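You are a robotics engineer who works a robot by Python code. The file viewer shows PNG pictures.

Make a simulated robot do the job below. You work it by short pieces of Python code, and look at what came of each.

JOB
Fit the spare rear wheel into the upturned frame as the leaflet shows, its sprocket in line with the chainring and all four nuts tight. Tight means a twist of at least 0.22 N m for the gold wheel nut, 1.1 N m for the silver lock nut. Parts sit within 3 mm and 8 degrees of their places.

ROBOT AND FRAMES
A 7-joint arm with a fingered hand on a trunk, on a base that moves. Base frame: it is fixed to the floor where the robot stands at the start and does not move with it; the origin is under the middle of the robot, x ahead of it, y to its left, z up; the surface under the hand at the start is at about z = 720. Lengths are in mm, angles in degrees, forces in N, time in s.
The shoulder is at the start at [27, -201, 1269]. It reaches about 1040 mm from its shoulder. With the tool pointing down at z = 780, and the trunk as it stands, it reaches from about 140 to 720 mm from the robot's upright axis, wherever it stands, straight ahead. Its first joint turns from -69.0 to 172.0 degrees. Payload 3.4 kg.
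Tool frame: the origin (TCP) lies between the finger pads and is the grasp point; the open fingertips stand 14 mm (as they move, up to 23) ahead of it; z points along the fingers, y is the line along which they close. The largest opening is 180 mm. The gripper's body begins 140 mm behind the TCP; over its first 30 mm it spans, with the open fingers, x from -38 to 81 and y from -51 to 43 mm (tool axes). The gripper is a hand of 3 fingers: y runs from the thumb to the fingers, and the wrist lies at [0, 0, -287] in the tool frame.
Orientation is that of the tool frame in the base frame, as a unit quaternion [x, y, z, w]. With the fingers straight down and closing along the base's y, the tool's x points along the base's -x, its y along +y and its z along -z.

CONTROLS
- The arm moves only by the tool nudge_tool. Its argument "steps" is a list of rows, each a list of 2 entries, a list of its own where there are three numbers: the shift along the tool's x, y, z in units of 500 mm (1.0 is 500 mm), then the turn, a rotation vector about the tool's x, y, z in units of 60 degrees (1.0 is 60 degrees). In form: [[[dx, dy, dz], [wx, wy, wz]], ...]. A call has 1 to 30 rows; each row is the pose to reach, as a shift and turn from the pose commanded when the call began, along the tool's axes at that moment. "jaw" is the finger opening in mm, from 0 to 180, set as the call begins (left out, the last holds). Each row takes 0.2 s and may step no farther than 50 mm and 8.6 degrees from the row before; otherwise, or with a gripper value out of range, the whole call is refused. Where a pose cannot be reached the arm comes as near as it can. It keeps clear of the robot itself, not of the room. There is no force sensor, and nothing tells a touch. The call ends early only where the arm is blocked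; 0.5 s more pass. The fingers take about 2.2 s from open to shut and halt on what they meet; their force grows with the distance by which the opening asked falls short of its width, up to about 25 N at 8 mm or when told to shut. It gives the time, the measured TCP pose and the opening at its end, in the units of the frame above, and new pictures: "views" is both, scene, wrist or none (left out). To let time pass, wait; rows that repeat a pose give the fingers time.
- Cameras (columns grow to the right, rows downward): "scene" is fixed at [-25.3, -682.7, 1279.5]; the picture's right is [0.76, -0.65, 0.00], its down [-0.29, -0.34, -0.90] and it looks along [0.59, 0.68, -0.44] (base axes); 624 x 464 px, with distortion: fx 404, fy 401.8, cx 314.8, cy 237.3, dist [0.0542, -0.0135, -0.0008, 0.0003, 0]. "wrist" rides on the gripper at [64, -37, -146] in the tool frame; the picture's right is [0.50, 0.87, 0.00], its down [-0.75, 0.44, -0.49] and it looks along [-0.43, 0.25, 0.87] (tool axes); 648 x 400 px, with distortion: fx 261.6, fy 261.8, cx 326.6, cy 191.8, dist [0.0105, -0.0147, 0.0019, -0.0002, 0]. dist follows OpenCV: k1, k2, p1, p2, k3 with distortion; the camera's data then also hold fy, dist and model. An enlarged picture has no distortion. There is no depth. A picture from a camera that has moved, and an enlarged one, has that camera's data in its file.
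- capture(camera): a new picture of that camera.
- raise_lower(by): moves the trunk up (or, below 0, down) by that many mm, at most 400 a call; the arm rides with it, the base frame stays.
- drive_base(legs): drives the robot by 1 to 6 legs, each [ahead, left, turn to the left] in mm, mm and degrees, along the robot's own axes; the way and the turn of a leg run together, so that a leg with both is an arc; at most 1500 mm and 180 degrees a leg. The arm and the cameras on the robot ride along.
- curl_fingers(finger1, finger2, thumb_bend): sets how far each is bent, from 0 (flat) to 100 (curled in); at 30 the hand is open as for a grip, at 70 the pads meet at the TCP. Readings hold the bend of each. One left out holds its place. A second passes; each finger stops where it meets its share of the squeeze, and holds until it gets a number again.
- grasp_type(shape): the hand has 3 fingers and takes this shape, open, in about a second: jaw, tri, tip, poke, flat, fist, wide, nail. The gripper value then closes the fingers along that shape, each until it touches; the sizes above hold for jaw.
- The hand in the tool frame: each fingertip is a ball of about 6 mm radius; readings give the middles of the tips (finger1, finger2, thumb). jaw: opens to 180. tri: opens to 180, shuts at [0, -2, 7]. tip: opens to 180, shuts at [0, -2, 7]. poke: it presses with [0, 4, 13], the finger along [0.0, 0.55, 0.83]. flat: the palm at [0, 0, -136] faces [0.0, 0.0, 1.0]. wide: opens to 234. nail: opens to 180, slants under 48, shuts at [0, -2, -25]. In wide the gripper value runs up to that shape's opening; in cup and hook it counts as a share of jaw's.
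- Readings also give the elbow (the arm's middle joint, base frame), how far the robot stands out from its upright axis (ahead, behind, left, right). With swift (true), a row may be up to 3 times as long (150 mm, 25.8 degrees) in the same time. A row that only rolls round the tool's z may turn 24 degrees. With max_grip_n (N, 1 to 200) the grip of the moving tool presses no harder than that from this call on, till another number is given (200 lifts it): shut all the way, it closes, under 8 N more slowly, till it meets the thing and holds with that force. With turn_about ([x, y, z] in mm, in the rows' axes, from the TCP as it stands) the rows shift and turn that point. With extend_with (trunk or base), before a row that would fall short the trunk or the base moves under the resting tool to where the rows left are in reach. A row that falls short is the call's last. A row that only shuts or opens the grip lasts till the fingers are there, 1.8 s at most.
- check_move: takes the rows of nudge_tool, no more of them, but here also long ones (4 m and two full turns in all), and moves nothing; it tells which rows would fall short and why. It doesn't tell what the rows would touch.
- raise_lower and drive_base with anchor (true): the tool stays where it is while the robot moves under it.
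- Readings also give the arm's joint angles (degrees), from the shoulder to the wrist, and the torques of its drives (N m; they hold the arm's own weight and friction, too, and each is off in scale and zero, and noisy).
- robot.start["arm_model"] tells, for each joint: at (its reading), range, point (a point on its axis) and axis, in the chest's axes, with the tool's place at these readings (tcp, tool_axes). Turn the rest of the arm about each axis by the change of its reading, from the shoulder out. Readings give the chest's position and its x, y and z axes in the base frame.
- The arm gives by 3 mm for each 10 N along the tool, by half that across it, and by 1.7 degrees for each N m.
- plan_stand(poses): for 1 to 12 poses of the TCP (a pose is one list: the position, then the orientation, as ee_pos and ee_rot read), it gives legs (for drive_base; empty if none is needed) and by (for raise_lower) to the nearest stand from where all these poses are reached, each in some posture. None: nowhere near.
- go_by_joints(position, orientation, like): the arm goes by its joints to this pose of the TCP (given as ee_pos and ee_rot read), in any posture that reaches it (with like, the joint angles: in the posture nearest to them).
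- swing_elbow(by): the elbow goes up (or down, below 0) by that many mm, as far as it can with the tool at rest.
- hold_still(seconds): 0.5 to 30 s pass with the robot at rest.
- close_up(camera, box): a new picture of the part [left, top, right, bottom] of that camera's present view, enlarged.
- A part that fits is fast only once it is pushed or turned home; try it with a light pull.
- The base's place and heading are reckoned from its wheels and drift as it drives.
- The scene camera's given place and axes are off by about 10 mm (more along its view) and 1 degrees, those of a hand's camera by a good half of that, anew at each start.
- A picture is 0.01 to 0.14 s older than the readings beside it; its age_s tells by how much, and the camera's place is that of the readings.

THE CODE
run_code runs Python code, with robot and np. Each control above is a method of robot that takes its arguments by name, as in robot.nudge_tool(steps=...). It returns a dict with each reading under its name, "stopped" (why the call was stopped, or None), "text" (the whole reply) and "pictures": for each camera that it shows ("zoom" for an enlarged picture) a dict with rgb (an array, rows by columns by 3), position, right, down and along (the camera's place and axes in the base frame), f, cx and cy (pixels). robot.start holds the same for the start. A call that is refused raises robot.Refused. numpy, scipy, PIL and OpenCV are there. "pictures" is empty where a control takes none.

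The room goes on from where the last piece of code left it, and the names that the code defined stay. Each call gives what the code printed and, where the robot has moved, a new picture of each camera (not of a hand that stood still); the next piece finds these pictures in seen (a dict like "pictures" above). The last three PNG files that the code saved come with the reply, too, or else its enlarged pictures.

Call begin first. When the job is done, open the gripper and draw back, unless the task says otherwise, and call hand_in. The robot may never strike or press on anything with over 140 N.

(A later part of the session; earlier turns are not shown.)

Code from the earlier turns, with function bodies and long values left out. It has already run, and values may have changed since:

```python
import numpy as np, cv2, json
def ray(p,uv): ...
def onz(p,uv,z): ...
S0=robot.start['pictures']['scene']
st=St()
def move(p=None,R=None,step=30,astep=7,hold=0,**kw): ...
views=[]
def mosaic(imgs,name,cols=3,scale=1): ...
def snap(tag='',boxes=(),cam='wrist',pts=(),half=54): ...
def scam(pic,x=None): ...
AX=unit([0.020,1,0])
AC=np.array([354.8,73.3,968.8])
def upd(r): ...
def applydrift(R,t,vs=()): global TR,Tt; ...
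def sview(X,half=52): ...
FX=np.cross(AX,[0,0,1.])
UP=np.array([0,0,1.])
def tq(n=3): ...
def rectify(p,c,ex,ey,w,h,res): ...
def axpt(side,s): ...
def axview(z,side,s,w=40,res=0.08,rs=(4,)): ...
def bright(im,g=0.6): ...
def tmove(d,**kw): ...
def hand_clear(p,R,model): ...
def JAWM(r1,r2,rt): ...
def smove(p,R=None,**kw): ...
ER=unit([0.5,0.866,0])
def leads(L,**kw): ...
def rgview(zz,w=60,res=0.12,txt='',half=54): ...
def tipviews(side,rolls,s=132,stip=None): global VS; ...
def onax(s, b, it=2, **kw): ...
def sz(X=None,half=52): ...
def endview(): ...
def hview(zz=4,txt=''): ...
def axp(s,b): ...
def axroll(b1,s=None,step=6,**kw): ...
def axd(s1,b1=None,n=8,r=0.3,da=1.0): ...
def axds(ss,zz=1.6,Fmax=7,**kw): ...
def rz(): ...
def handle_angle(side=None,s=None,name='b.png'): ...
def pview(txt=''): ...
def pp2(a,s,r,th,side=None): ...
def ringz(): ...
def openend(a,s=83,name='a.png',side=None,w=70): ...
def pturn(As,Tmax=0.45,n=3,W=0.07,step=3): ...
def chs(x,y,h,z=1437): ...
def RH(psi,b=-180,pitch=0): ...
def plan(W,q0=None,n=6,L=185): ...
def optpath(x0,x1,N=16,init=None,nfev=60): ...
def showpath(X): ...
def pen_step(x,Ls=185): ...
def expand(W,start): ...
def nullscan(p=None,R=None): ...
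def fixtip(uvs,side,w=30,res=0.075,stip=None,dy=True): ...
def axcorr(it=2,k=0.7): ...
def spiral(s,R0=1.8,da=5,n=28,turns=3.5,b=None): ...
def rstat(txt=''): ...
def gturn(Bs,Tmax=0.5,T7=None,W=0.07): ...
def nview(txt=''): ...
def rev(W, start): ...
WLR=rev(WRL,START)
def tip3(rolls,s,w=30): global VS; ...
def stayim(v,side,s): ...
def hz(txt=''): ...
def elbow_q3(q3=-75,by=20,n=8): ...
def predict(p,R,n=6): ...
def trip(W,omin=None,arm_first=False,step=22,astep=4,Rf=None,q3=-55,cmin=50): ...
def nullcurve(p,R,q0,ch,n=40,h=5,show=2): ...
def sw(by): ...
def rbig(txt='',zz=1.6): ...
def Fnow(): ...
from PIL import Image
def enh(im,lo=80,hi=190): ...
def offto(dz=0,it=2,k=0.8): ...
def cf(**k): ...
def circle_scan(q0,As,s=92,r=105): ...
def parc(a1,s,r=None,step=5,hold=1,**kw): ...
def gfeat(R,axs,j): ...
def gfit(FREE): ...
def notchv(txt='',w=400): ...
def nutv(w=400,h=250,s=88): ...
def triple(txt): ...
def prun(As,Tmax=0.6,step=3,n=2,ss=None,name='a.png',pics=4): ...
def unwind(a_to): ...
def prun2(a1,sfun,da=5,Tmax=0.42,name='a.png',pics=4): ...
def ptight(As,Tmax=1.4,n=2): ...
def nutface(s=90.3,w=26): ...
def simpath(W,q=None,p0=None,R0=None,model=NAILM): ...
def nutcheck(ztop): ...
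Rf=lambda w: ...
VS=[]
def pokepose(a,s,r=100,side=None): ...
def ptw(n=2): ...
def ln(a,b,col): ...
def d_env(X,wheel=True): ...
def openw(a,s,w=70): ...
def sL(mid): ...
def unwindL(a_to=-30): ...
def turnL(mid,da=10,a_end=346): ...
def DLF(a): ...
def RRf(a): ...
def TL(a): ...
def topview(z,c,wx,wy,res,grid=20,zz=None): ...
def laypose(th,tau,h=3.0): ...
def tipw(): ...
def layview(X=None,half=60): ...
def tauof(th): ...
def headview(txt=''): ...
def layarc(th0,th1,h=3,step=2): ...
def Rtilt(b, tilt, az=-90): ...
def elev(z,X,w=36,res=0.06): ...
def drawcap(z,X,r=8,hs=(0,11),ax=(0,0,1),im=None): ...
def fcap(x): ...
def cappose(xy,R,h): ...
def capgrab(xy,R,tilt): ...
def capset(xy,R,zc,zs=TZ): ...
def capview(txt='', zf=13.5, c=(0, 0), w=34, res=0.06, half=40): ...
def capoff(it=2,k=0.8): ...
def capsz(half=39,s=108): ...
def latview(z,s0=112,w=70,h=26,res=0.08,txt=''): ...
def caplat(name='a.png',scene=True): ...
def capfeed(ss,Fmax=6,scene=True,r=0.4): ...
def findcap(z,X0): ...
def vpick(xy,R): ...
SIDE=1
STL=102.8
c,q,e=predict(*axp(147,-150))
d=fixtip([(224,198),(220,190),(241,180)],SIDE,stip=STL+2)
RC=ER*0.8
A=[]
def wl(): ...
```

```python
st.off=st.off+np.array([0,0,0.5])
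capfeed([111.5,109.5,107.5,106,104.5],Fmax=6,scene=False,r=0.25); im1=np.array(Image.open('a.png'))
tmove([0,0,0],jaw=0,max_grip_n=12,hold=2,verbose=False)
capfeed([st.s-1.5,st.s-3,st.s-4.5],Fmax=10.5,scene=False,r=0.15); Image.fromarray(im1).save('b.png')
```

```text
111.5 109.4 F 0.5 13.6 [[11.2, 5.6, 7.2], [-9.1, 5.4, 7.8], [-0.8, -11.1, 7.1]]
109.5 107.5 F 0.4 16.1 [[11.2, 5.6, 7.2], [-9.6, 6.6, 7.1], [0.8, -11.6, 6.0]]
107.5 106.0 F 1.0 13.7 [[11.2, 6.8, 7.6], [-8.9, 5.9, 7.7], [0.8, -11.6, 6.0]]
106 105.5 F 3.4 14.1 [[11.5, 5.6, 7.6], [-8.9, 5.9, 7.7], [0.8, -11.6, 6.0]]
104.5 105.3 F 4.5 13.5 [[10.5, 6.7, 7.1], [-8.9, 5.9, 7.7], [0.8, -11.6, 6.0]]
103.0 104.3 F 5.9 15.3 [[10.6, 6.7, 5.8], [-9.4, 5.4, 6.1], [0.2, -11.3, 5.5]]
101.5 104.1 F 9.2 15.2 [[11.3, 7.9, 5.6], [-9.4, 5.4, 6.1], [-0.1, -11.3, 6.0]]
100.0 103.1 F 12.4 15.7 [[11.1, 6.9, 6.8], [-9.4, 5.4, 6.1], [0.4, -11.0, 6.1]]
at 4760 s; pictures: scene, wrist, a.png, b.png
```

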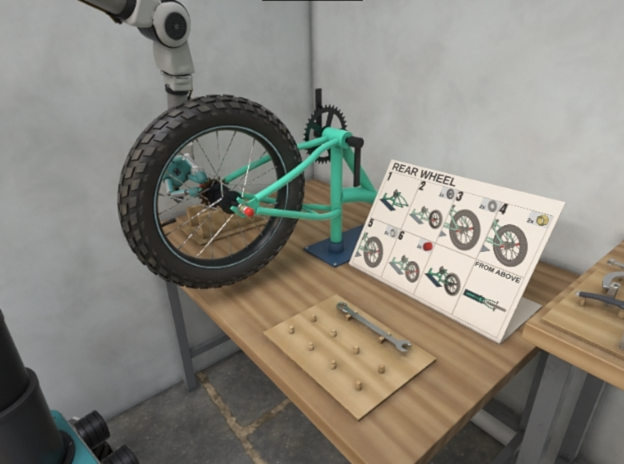

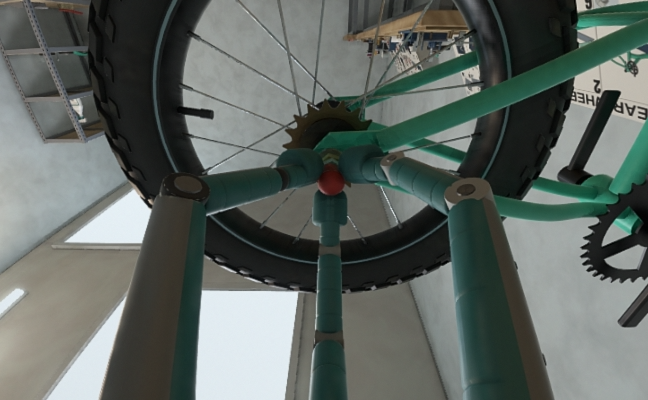

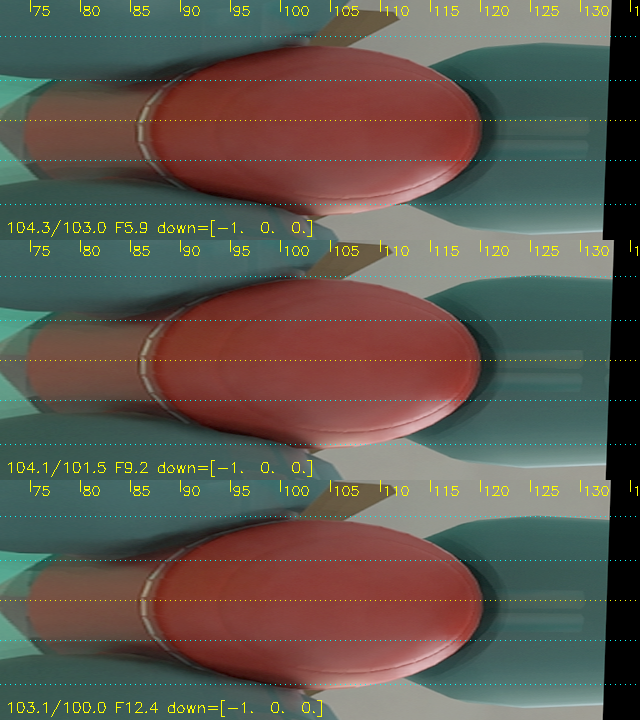

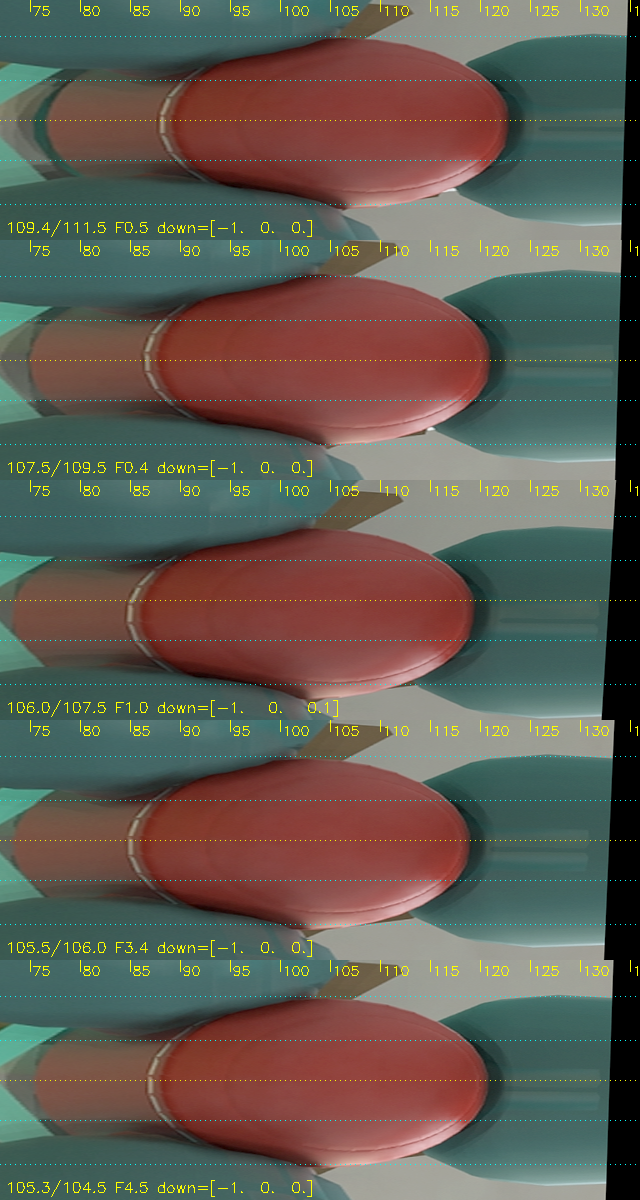

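```python
capfeed([104,107,109,110.5],Fmax=14,scene=False,r=0.1)
```

```text
104 104.5 F 5.2 15.8 [[11.1, 6.9, 6.8], [-9.0, 6.9, 5.9], [-0.1, -9.9, 5.9]]
107 105.7 F 0.5 15.7 [[11.6, 6.1, 5.4], [-9.0, 5.8, 6.0], [0.4, -10.7, 5.8]]
109 105.5 F -2.5 15.1 [[11.6, 6.1, 5.4], [-9.0, 5.8, 6.0], [0.4, -10.7, 5.8]]
110.5 106.3 F -3.7 13.7 [[11.6, 6.1, 5.4], [-8.8, 6.0, 7.3], [0.4, -10.7, 5.8]]
at 4771 s; pictures: scene, wrist, a.png
```

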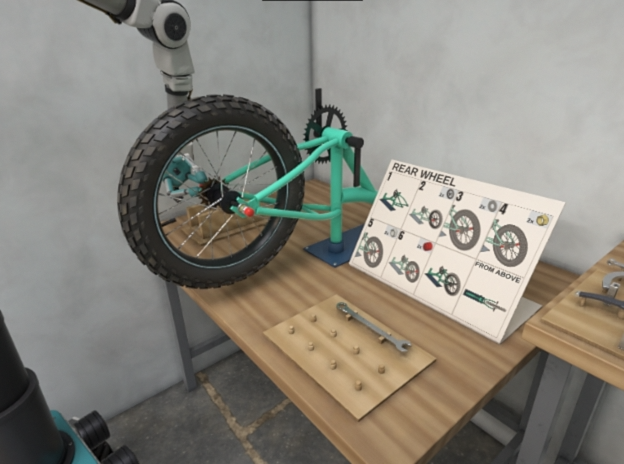

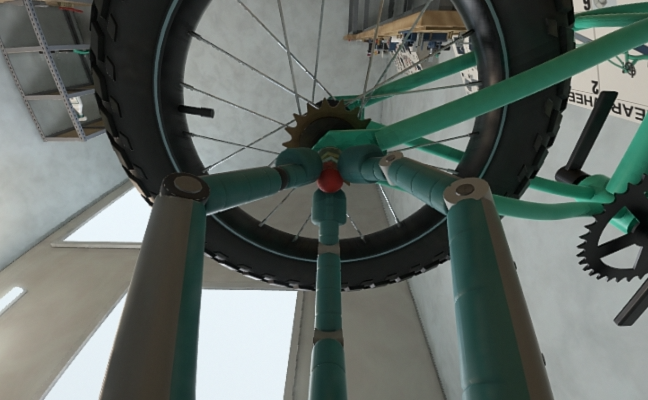

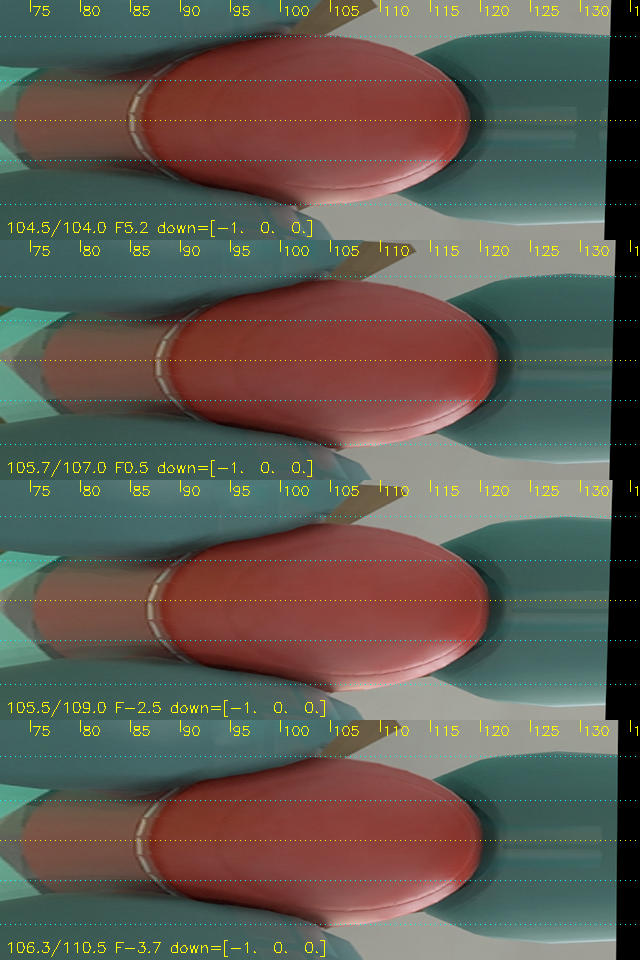

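```python
axroll(st.b,106); axroll(st.b,104); axroll(st.b,106.5)
tmove([0,0,0],jaw=34,hold=5,verbose=False); axroll(st.b,132); axroll(st.b,146)
tmove([0,0,0],jaw=90,hold=4,verbose=False)
V=[]
for b in (-60,30,-150):
    axroll(b,146,step=18); V.append(snap('fin',pts=[axpt(SIDE,80)],half=48))
mosaic([bright(v['zc'][0]['rgb'],0.6) for v in V],'a.png',3,1)
mosaic([bright(v['c']['rgb'],0.7) for v in V],'b.png',3,1)
```

```text
at 4787 s; pictures: scene, wrist, a.png, b.png
```

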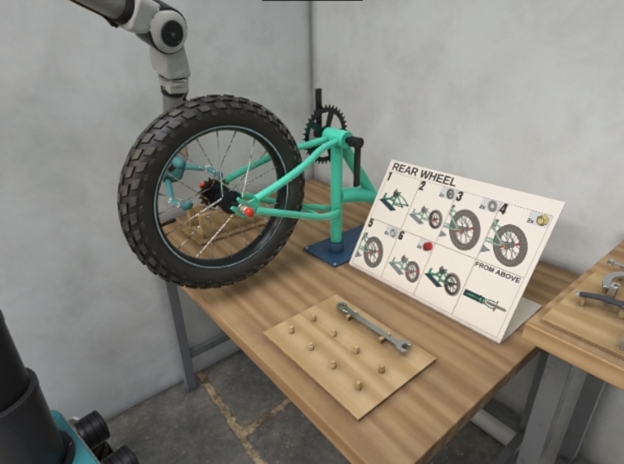

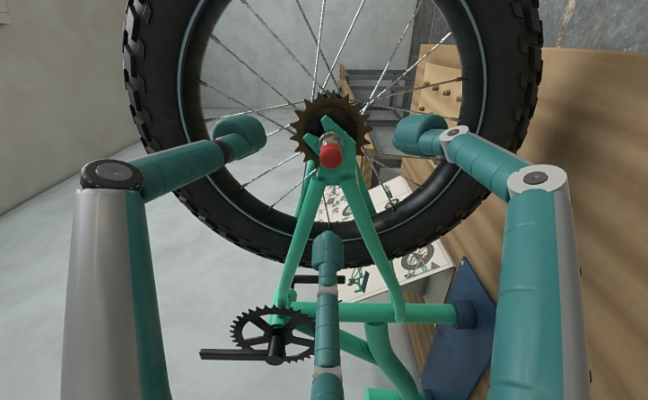

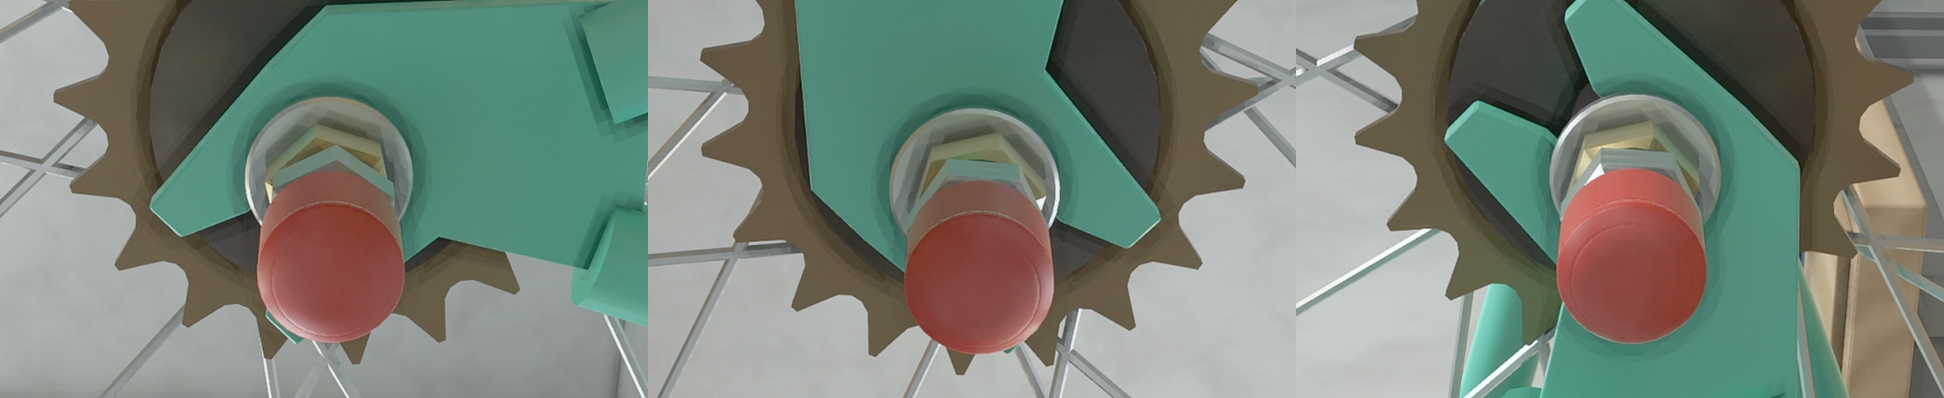

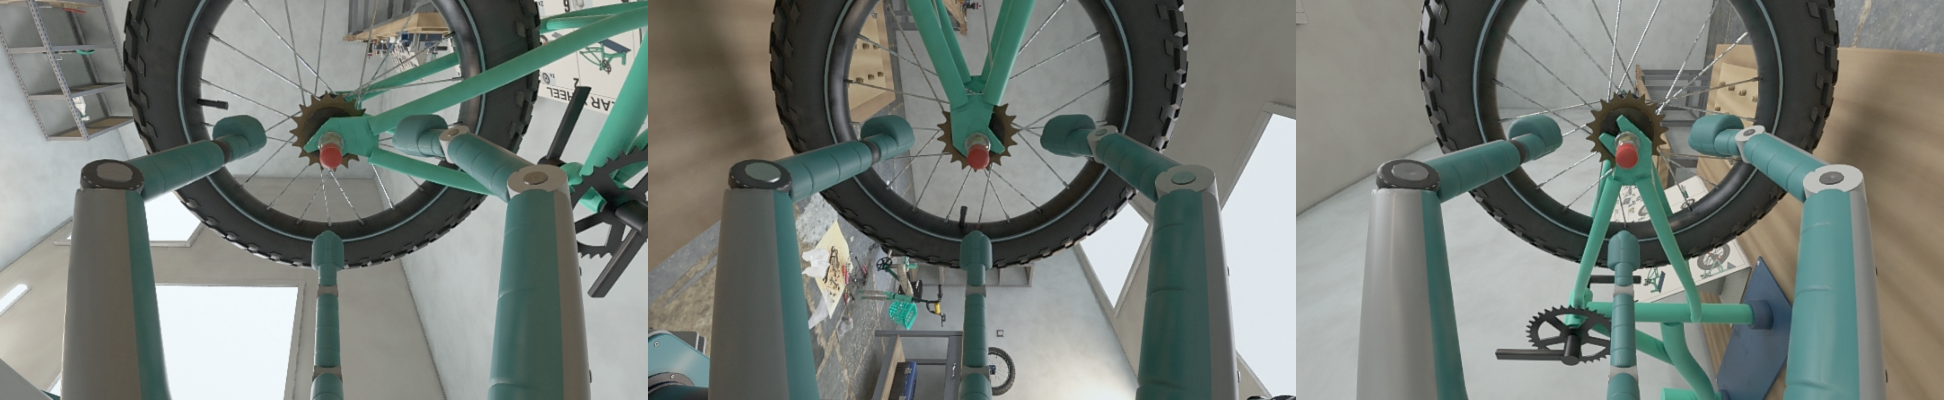

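```python
def plane(z,s,c=(0,0),w=100,res=0.25):
    return rectify(z,AC+AX*s+FX*c[0]+UP*c[1],-FX,-UP,w,w,res)
def smask(im):
    im=im.astype(float)+1; return (im[...,0]>im[...,2]*1.35)&(im[...,0]>im[...,1]*1.02)&(im[...,0]<im[...,1]*1.6)&(im.max(2)<120)&(im.max(2)>8)
yy,xx=np.mgrid[:400,:400]; rr=np.hypot(xx-200,yy-200)*0.25; ann=(rr>29)&(rr<44)
vz=[snap('sp',pts=[axpt(1,45)],half=80)]; axroll(-105,146,step=18); axroll(-60,146,step=18); vz.append(snap('sp',pts=[axpt(1,45)],half=80)); axroll(-135,146,step=18)
sc=[]
for s in np.arange(30,60,1.):
    a,b=[smask(plane(v['zc'][0],s))&ann for v in vz]; sc.append((round((a&b).sum()/max(1,(a|b).sum()),2),s))
print(sorted(sc)[-4:]); ssp=max(sc)[1]
Xc=onz(scam(S0),(326,130),1060); 
o,dv=ray(scam(S0),(326,130)); t=(ssp-(o-AC)@AX)/(dv@AX); Xc=o+dv*t; cc=((Xc-AC)@FX,(Xc-AC)@UP); print(Xc,cc)
vw=snap('cr',pts=[Xc],half=90); zs=sview(Xc,45)
A=[]
for s in (ssp-6,ssp,ssp+6):
    a=bright(plane(vw['zc'][0],s,cc,180,0.35),0.7); b=bright(plane(zs,s,cc,180,0.35),0.7)
    im=np.dstack([a.mean(2),b.mean(2),b.mean(2)]).astype(np.uint8).copy(); cv2.putText(im,'s=%.0f'%s,(5,20),0,0.6,(255,255,0),2); A.append(im)
mosaic(A,'a.png',3,1)
```

```text
[(np.float64(0.61), np.float64(48.0)), (np.float64(0.65), np.float64(49.0)), (np.float64(0.65), np.float64(51.0)), (np.float64(0.67), np.float64(50.0))]
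[ 691.9  116.6 1059.1] (np.float64(336.185835288656), np.float64(90.34257150569965))
at 4791 s; pictures: scene, wrist, a.png
```

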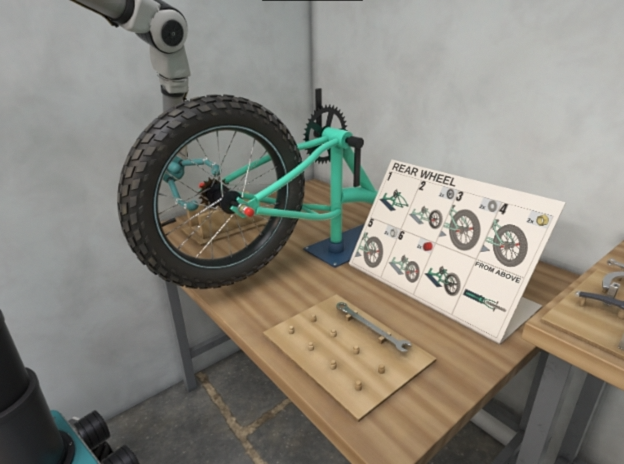

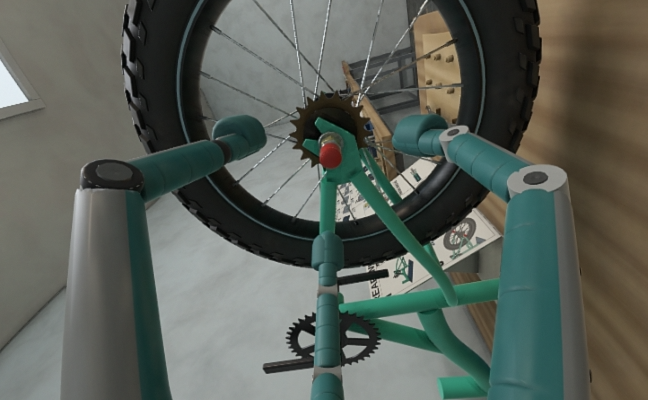

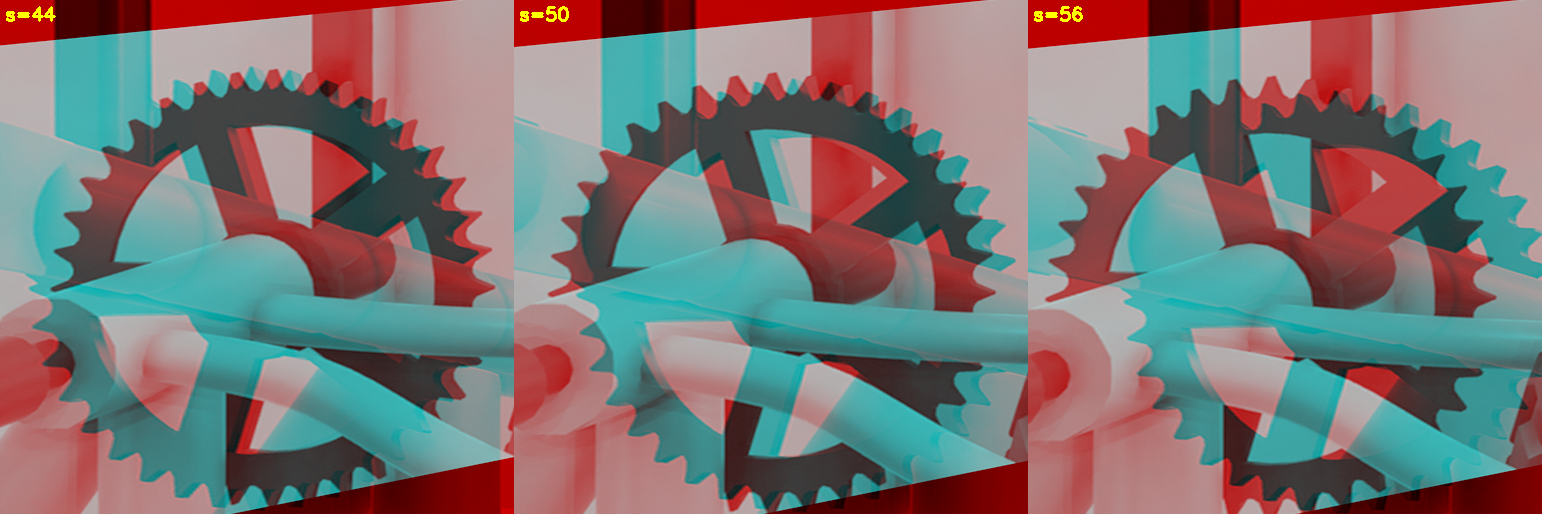

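```python
axroll(-160,146,step=15)
for w in WLR[:2]:
    c,q,e=predict(w[3:6],RH(w[6],w[7])); print(c,e)
    smove([w[3],w[4]+12,w[5]],RH(w[6],w[7]),step=18,astep=3,verbose=False)
smove([190,262,1075],RH(215,-166),step=18,astep=3,verbose=False,jaw=150,hold=6)
upd(robot.hold_still(seconds=3))
print(st.p,st.r['opening'],hand_clear(st.p,st.R,JAWM(82,82,82)))
now=robot.capture(camera='scene')['pictures']['scene']['rgb']
mosaic([S0['rgb'],now],'a.png',2,1.3)
mosaic([sz(axpt(-1,20),45),sz(np.array([450,-250,735.]),100)],'b.png',2,1)
```

```text
(np.float64(66.45933931139905), (3, 'wall')) 0.000530110523728931
  clear 73 (3, 'wall') elbow [ 407.  367. 1321.]
(np.float64(73.8159788687982), (3, 'wall')) 0.0006485014138672042
  clear 115 (3, 'wall') elbow [ 428.  341. 1378.]
  clear 138 (4, 'frame') elbow [ 433.  331. 1428.]
[ 187.7  261.5 1074.6] 152.4 {'tire': 80, 'table': 282, 'axle': 96, 'stays': 124, 'stand': 207}
at 4801 s; pictures: scene, wrist, a.png, b.png
```

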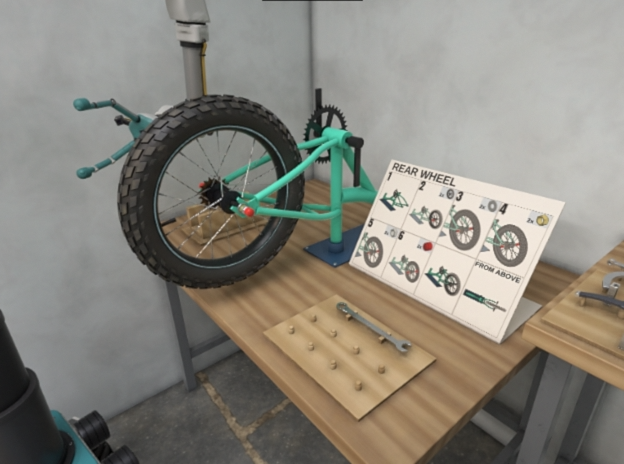

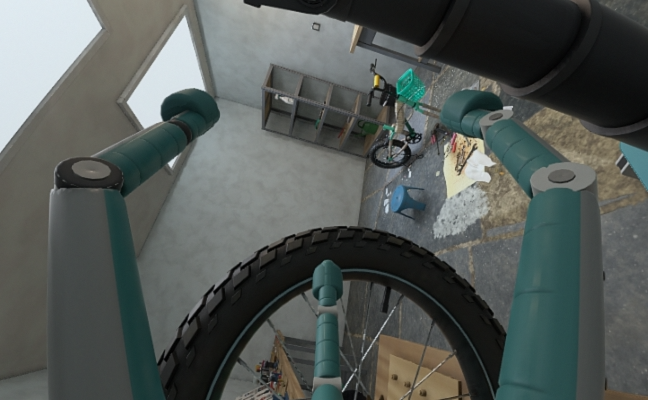

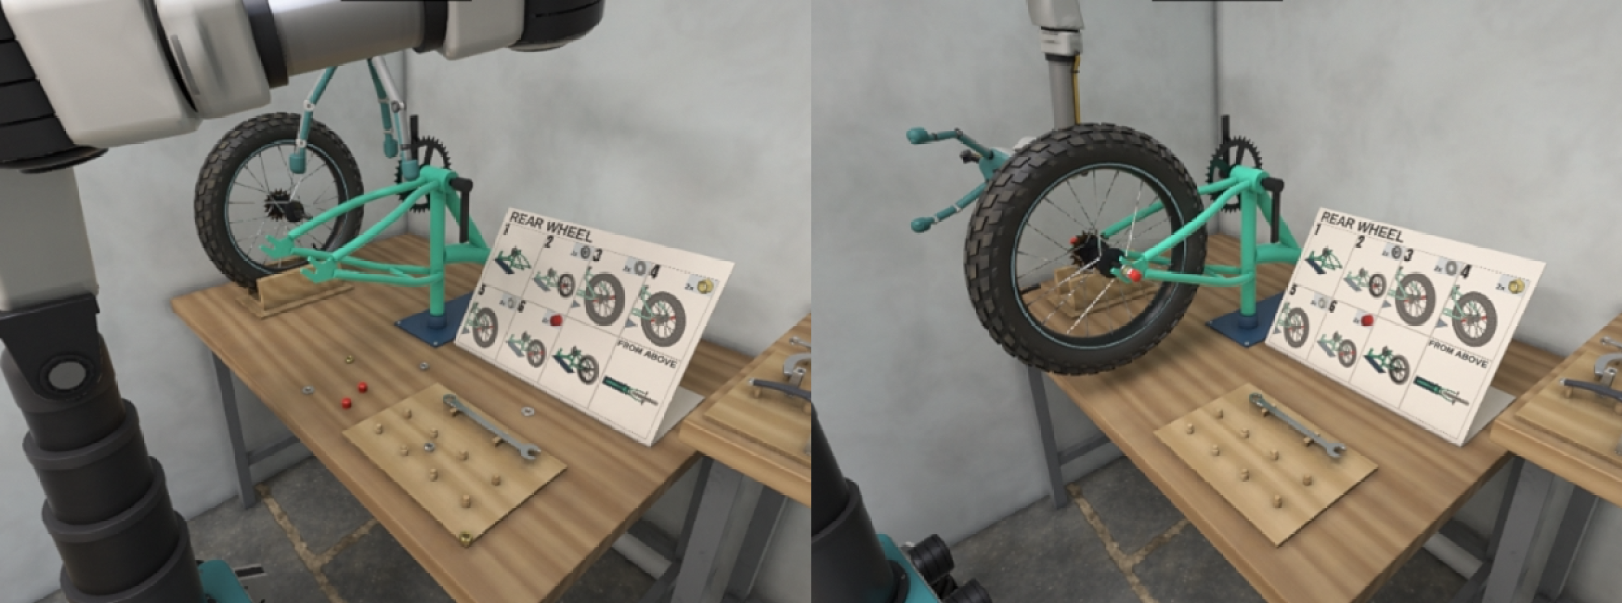

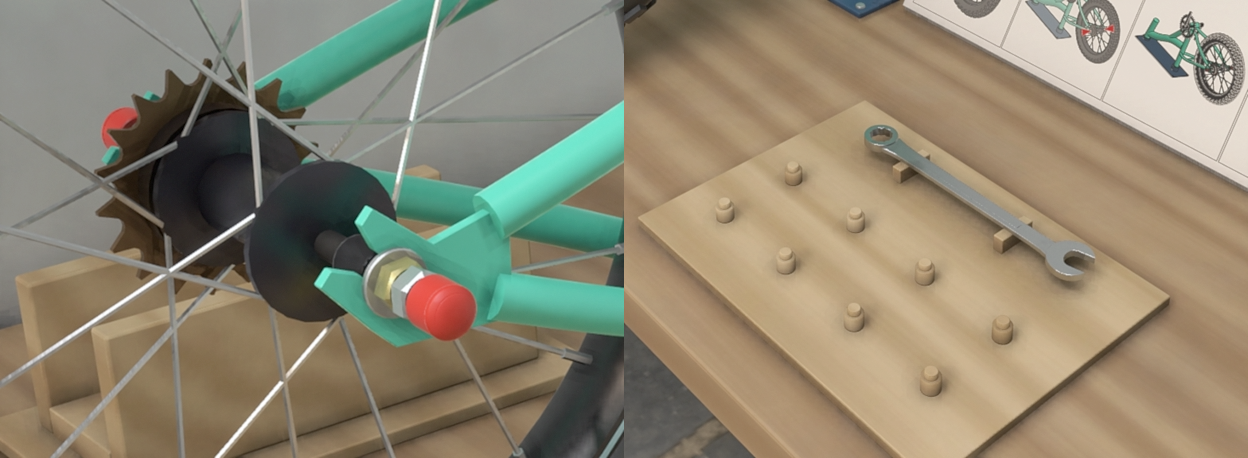

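Request:
hand_in()

```text
Handed in.
```

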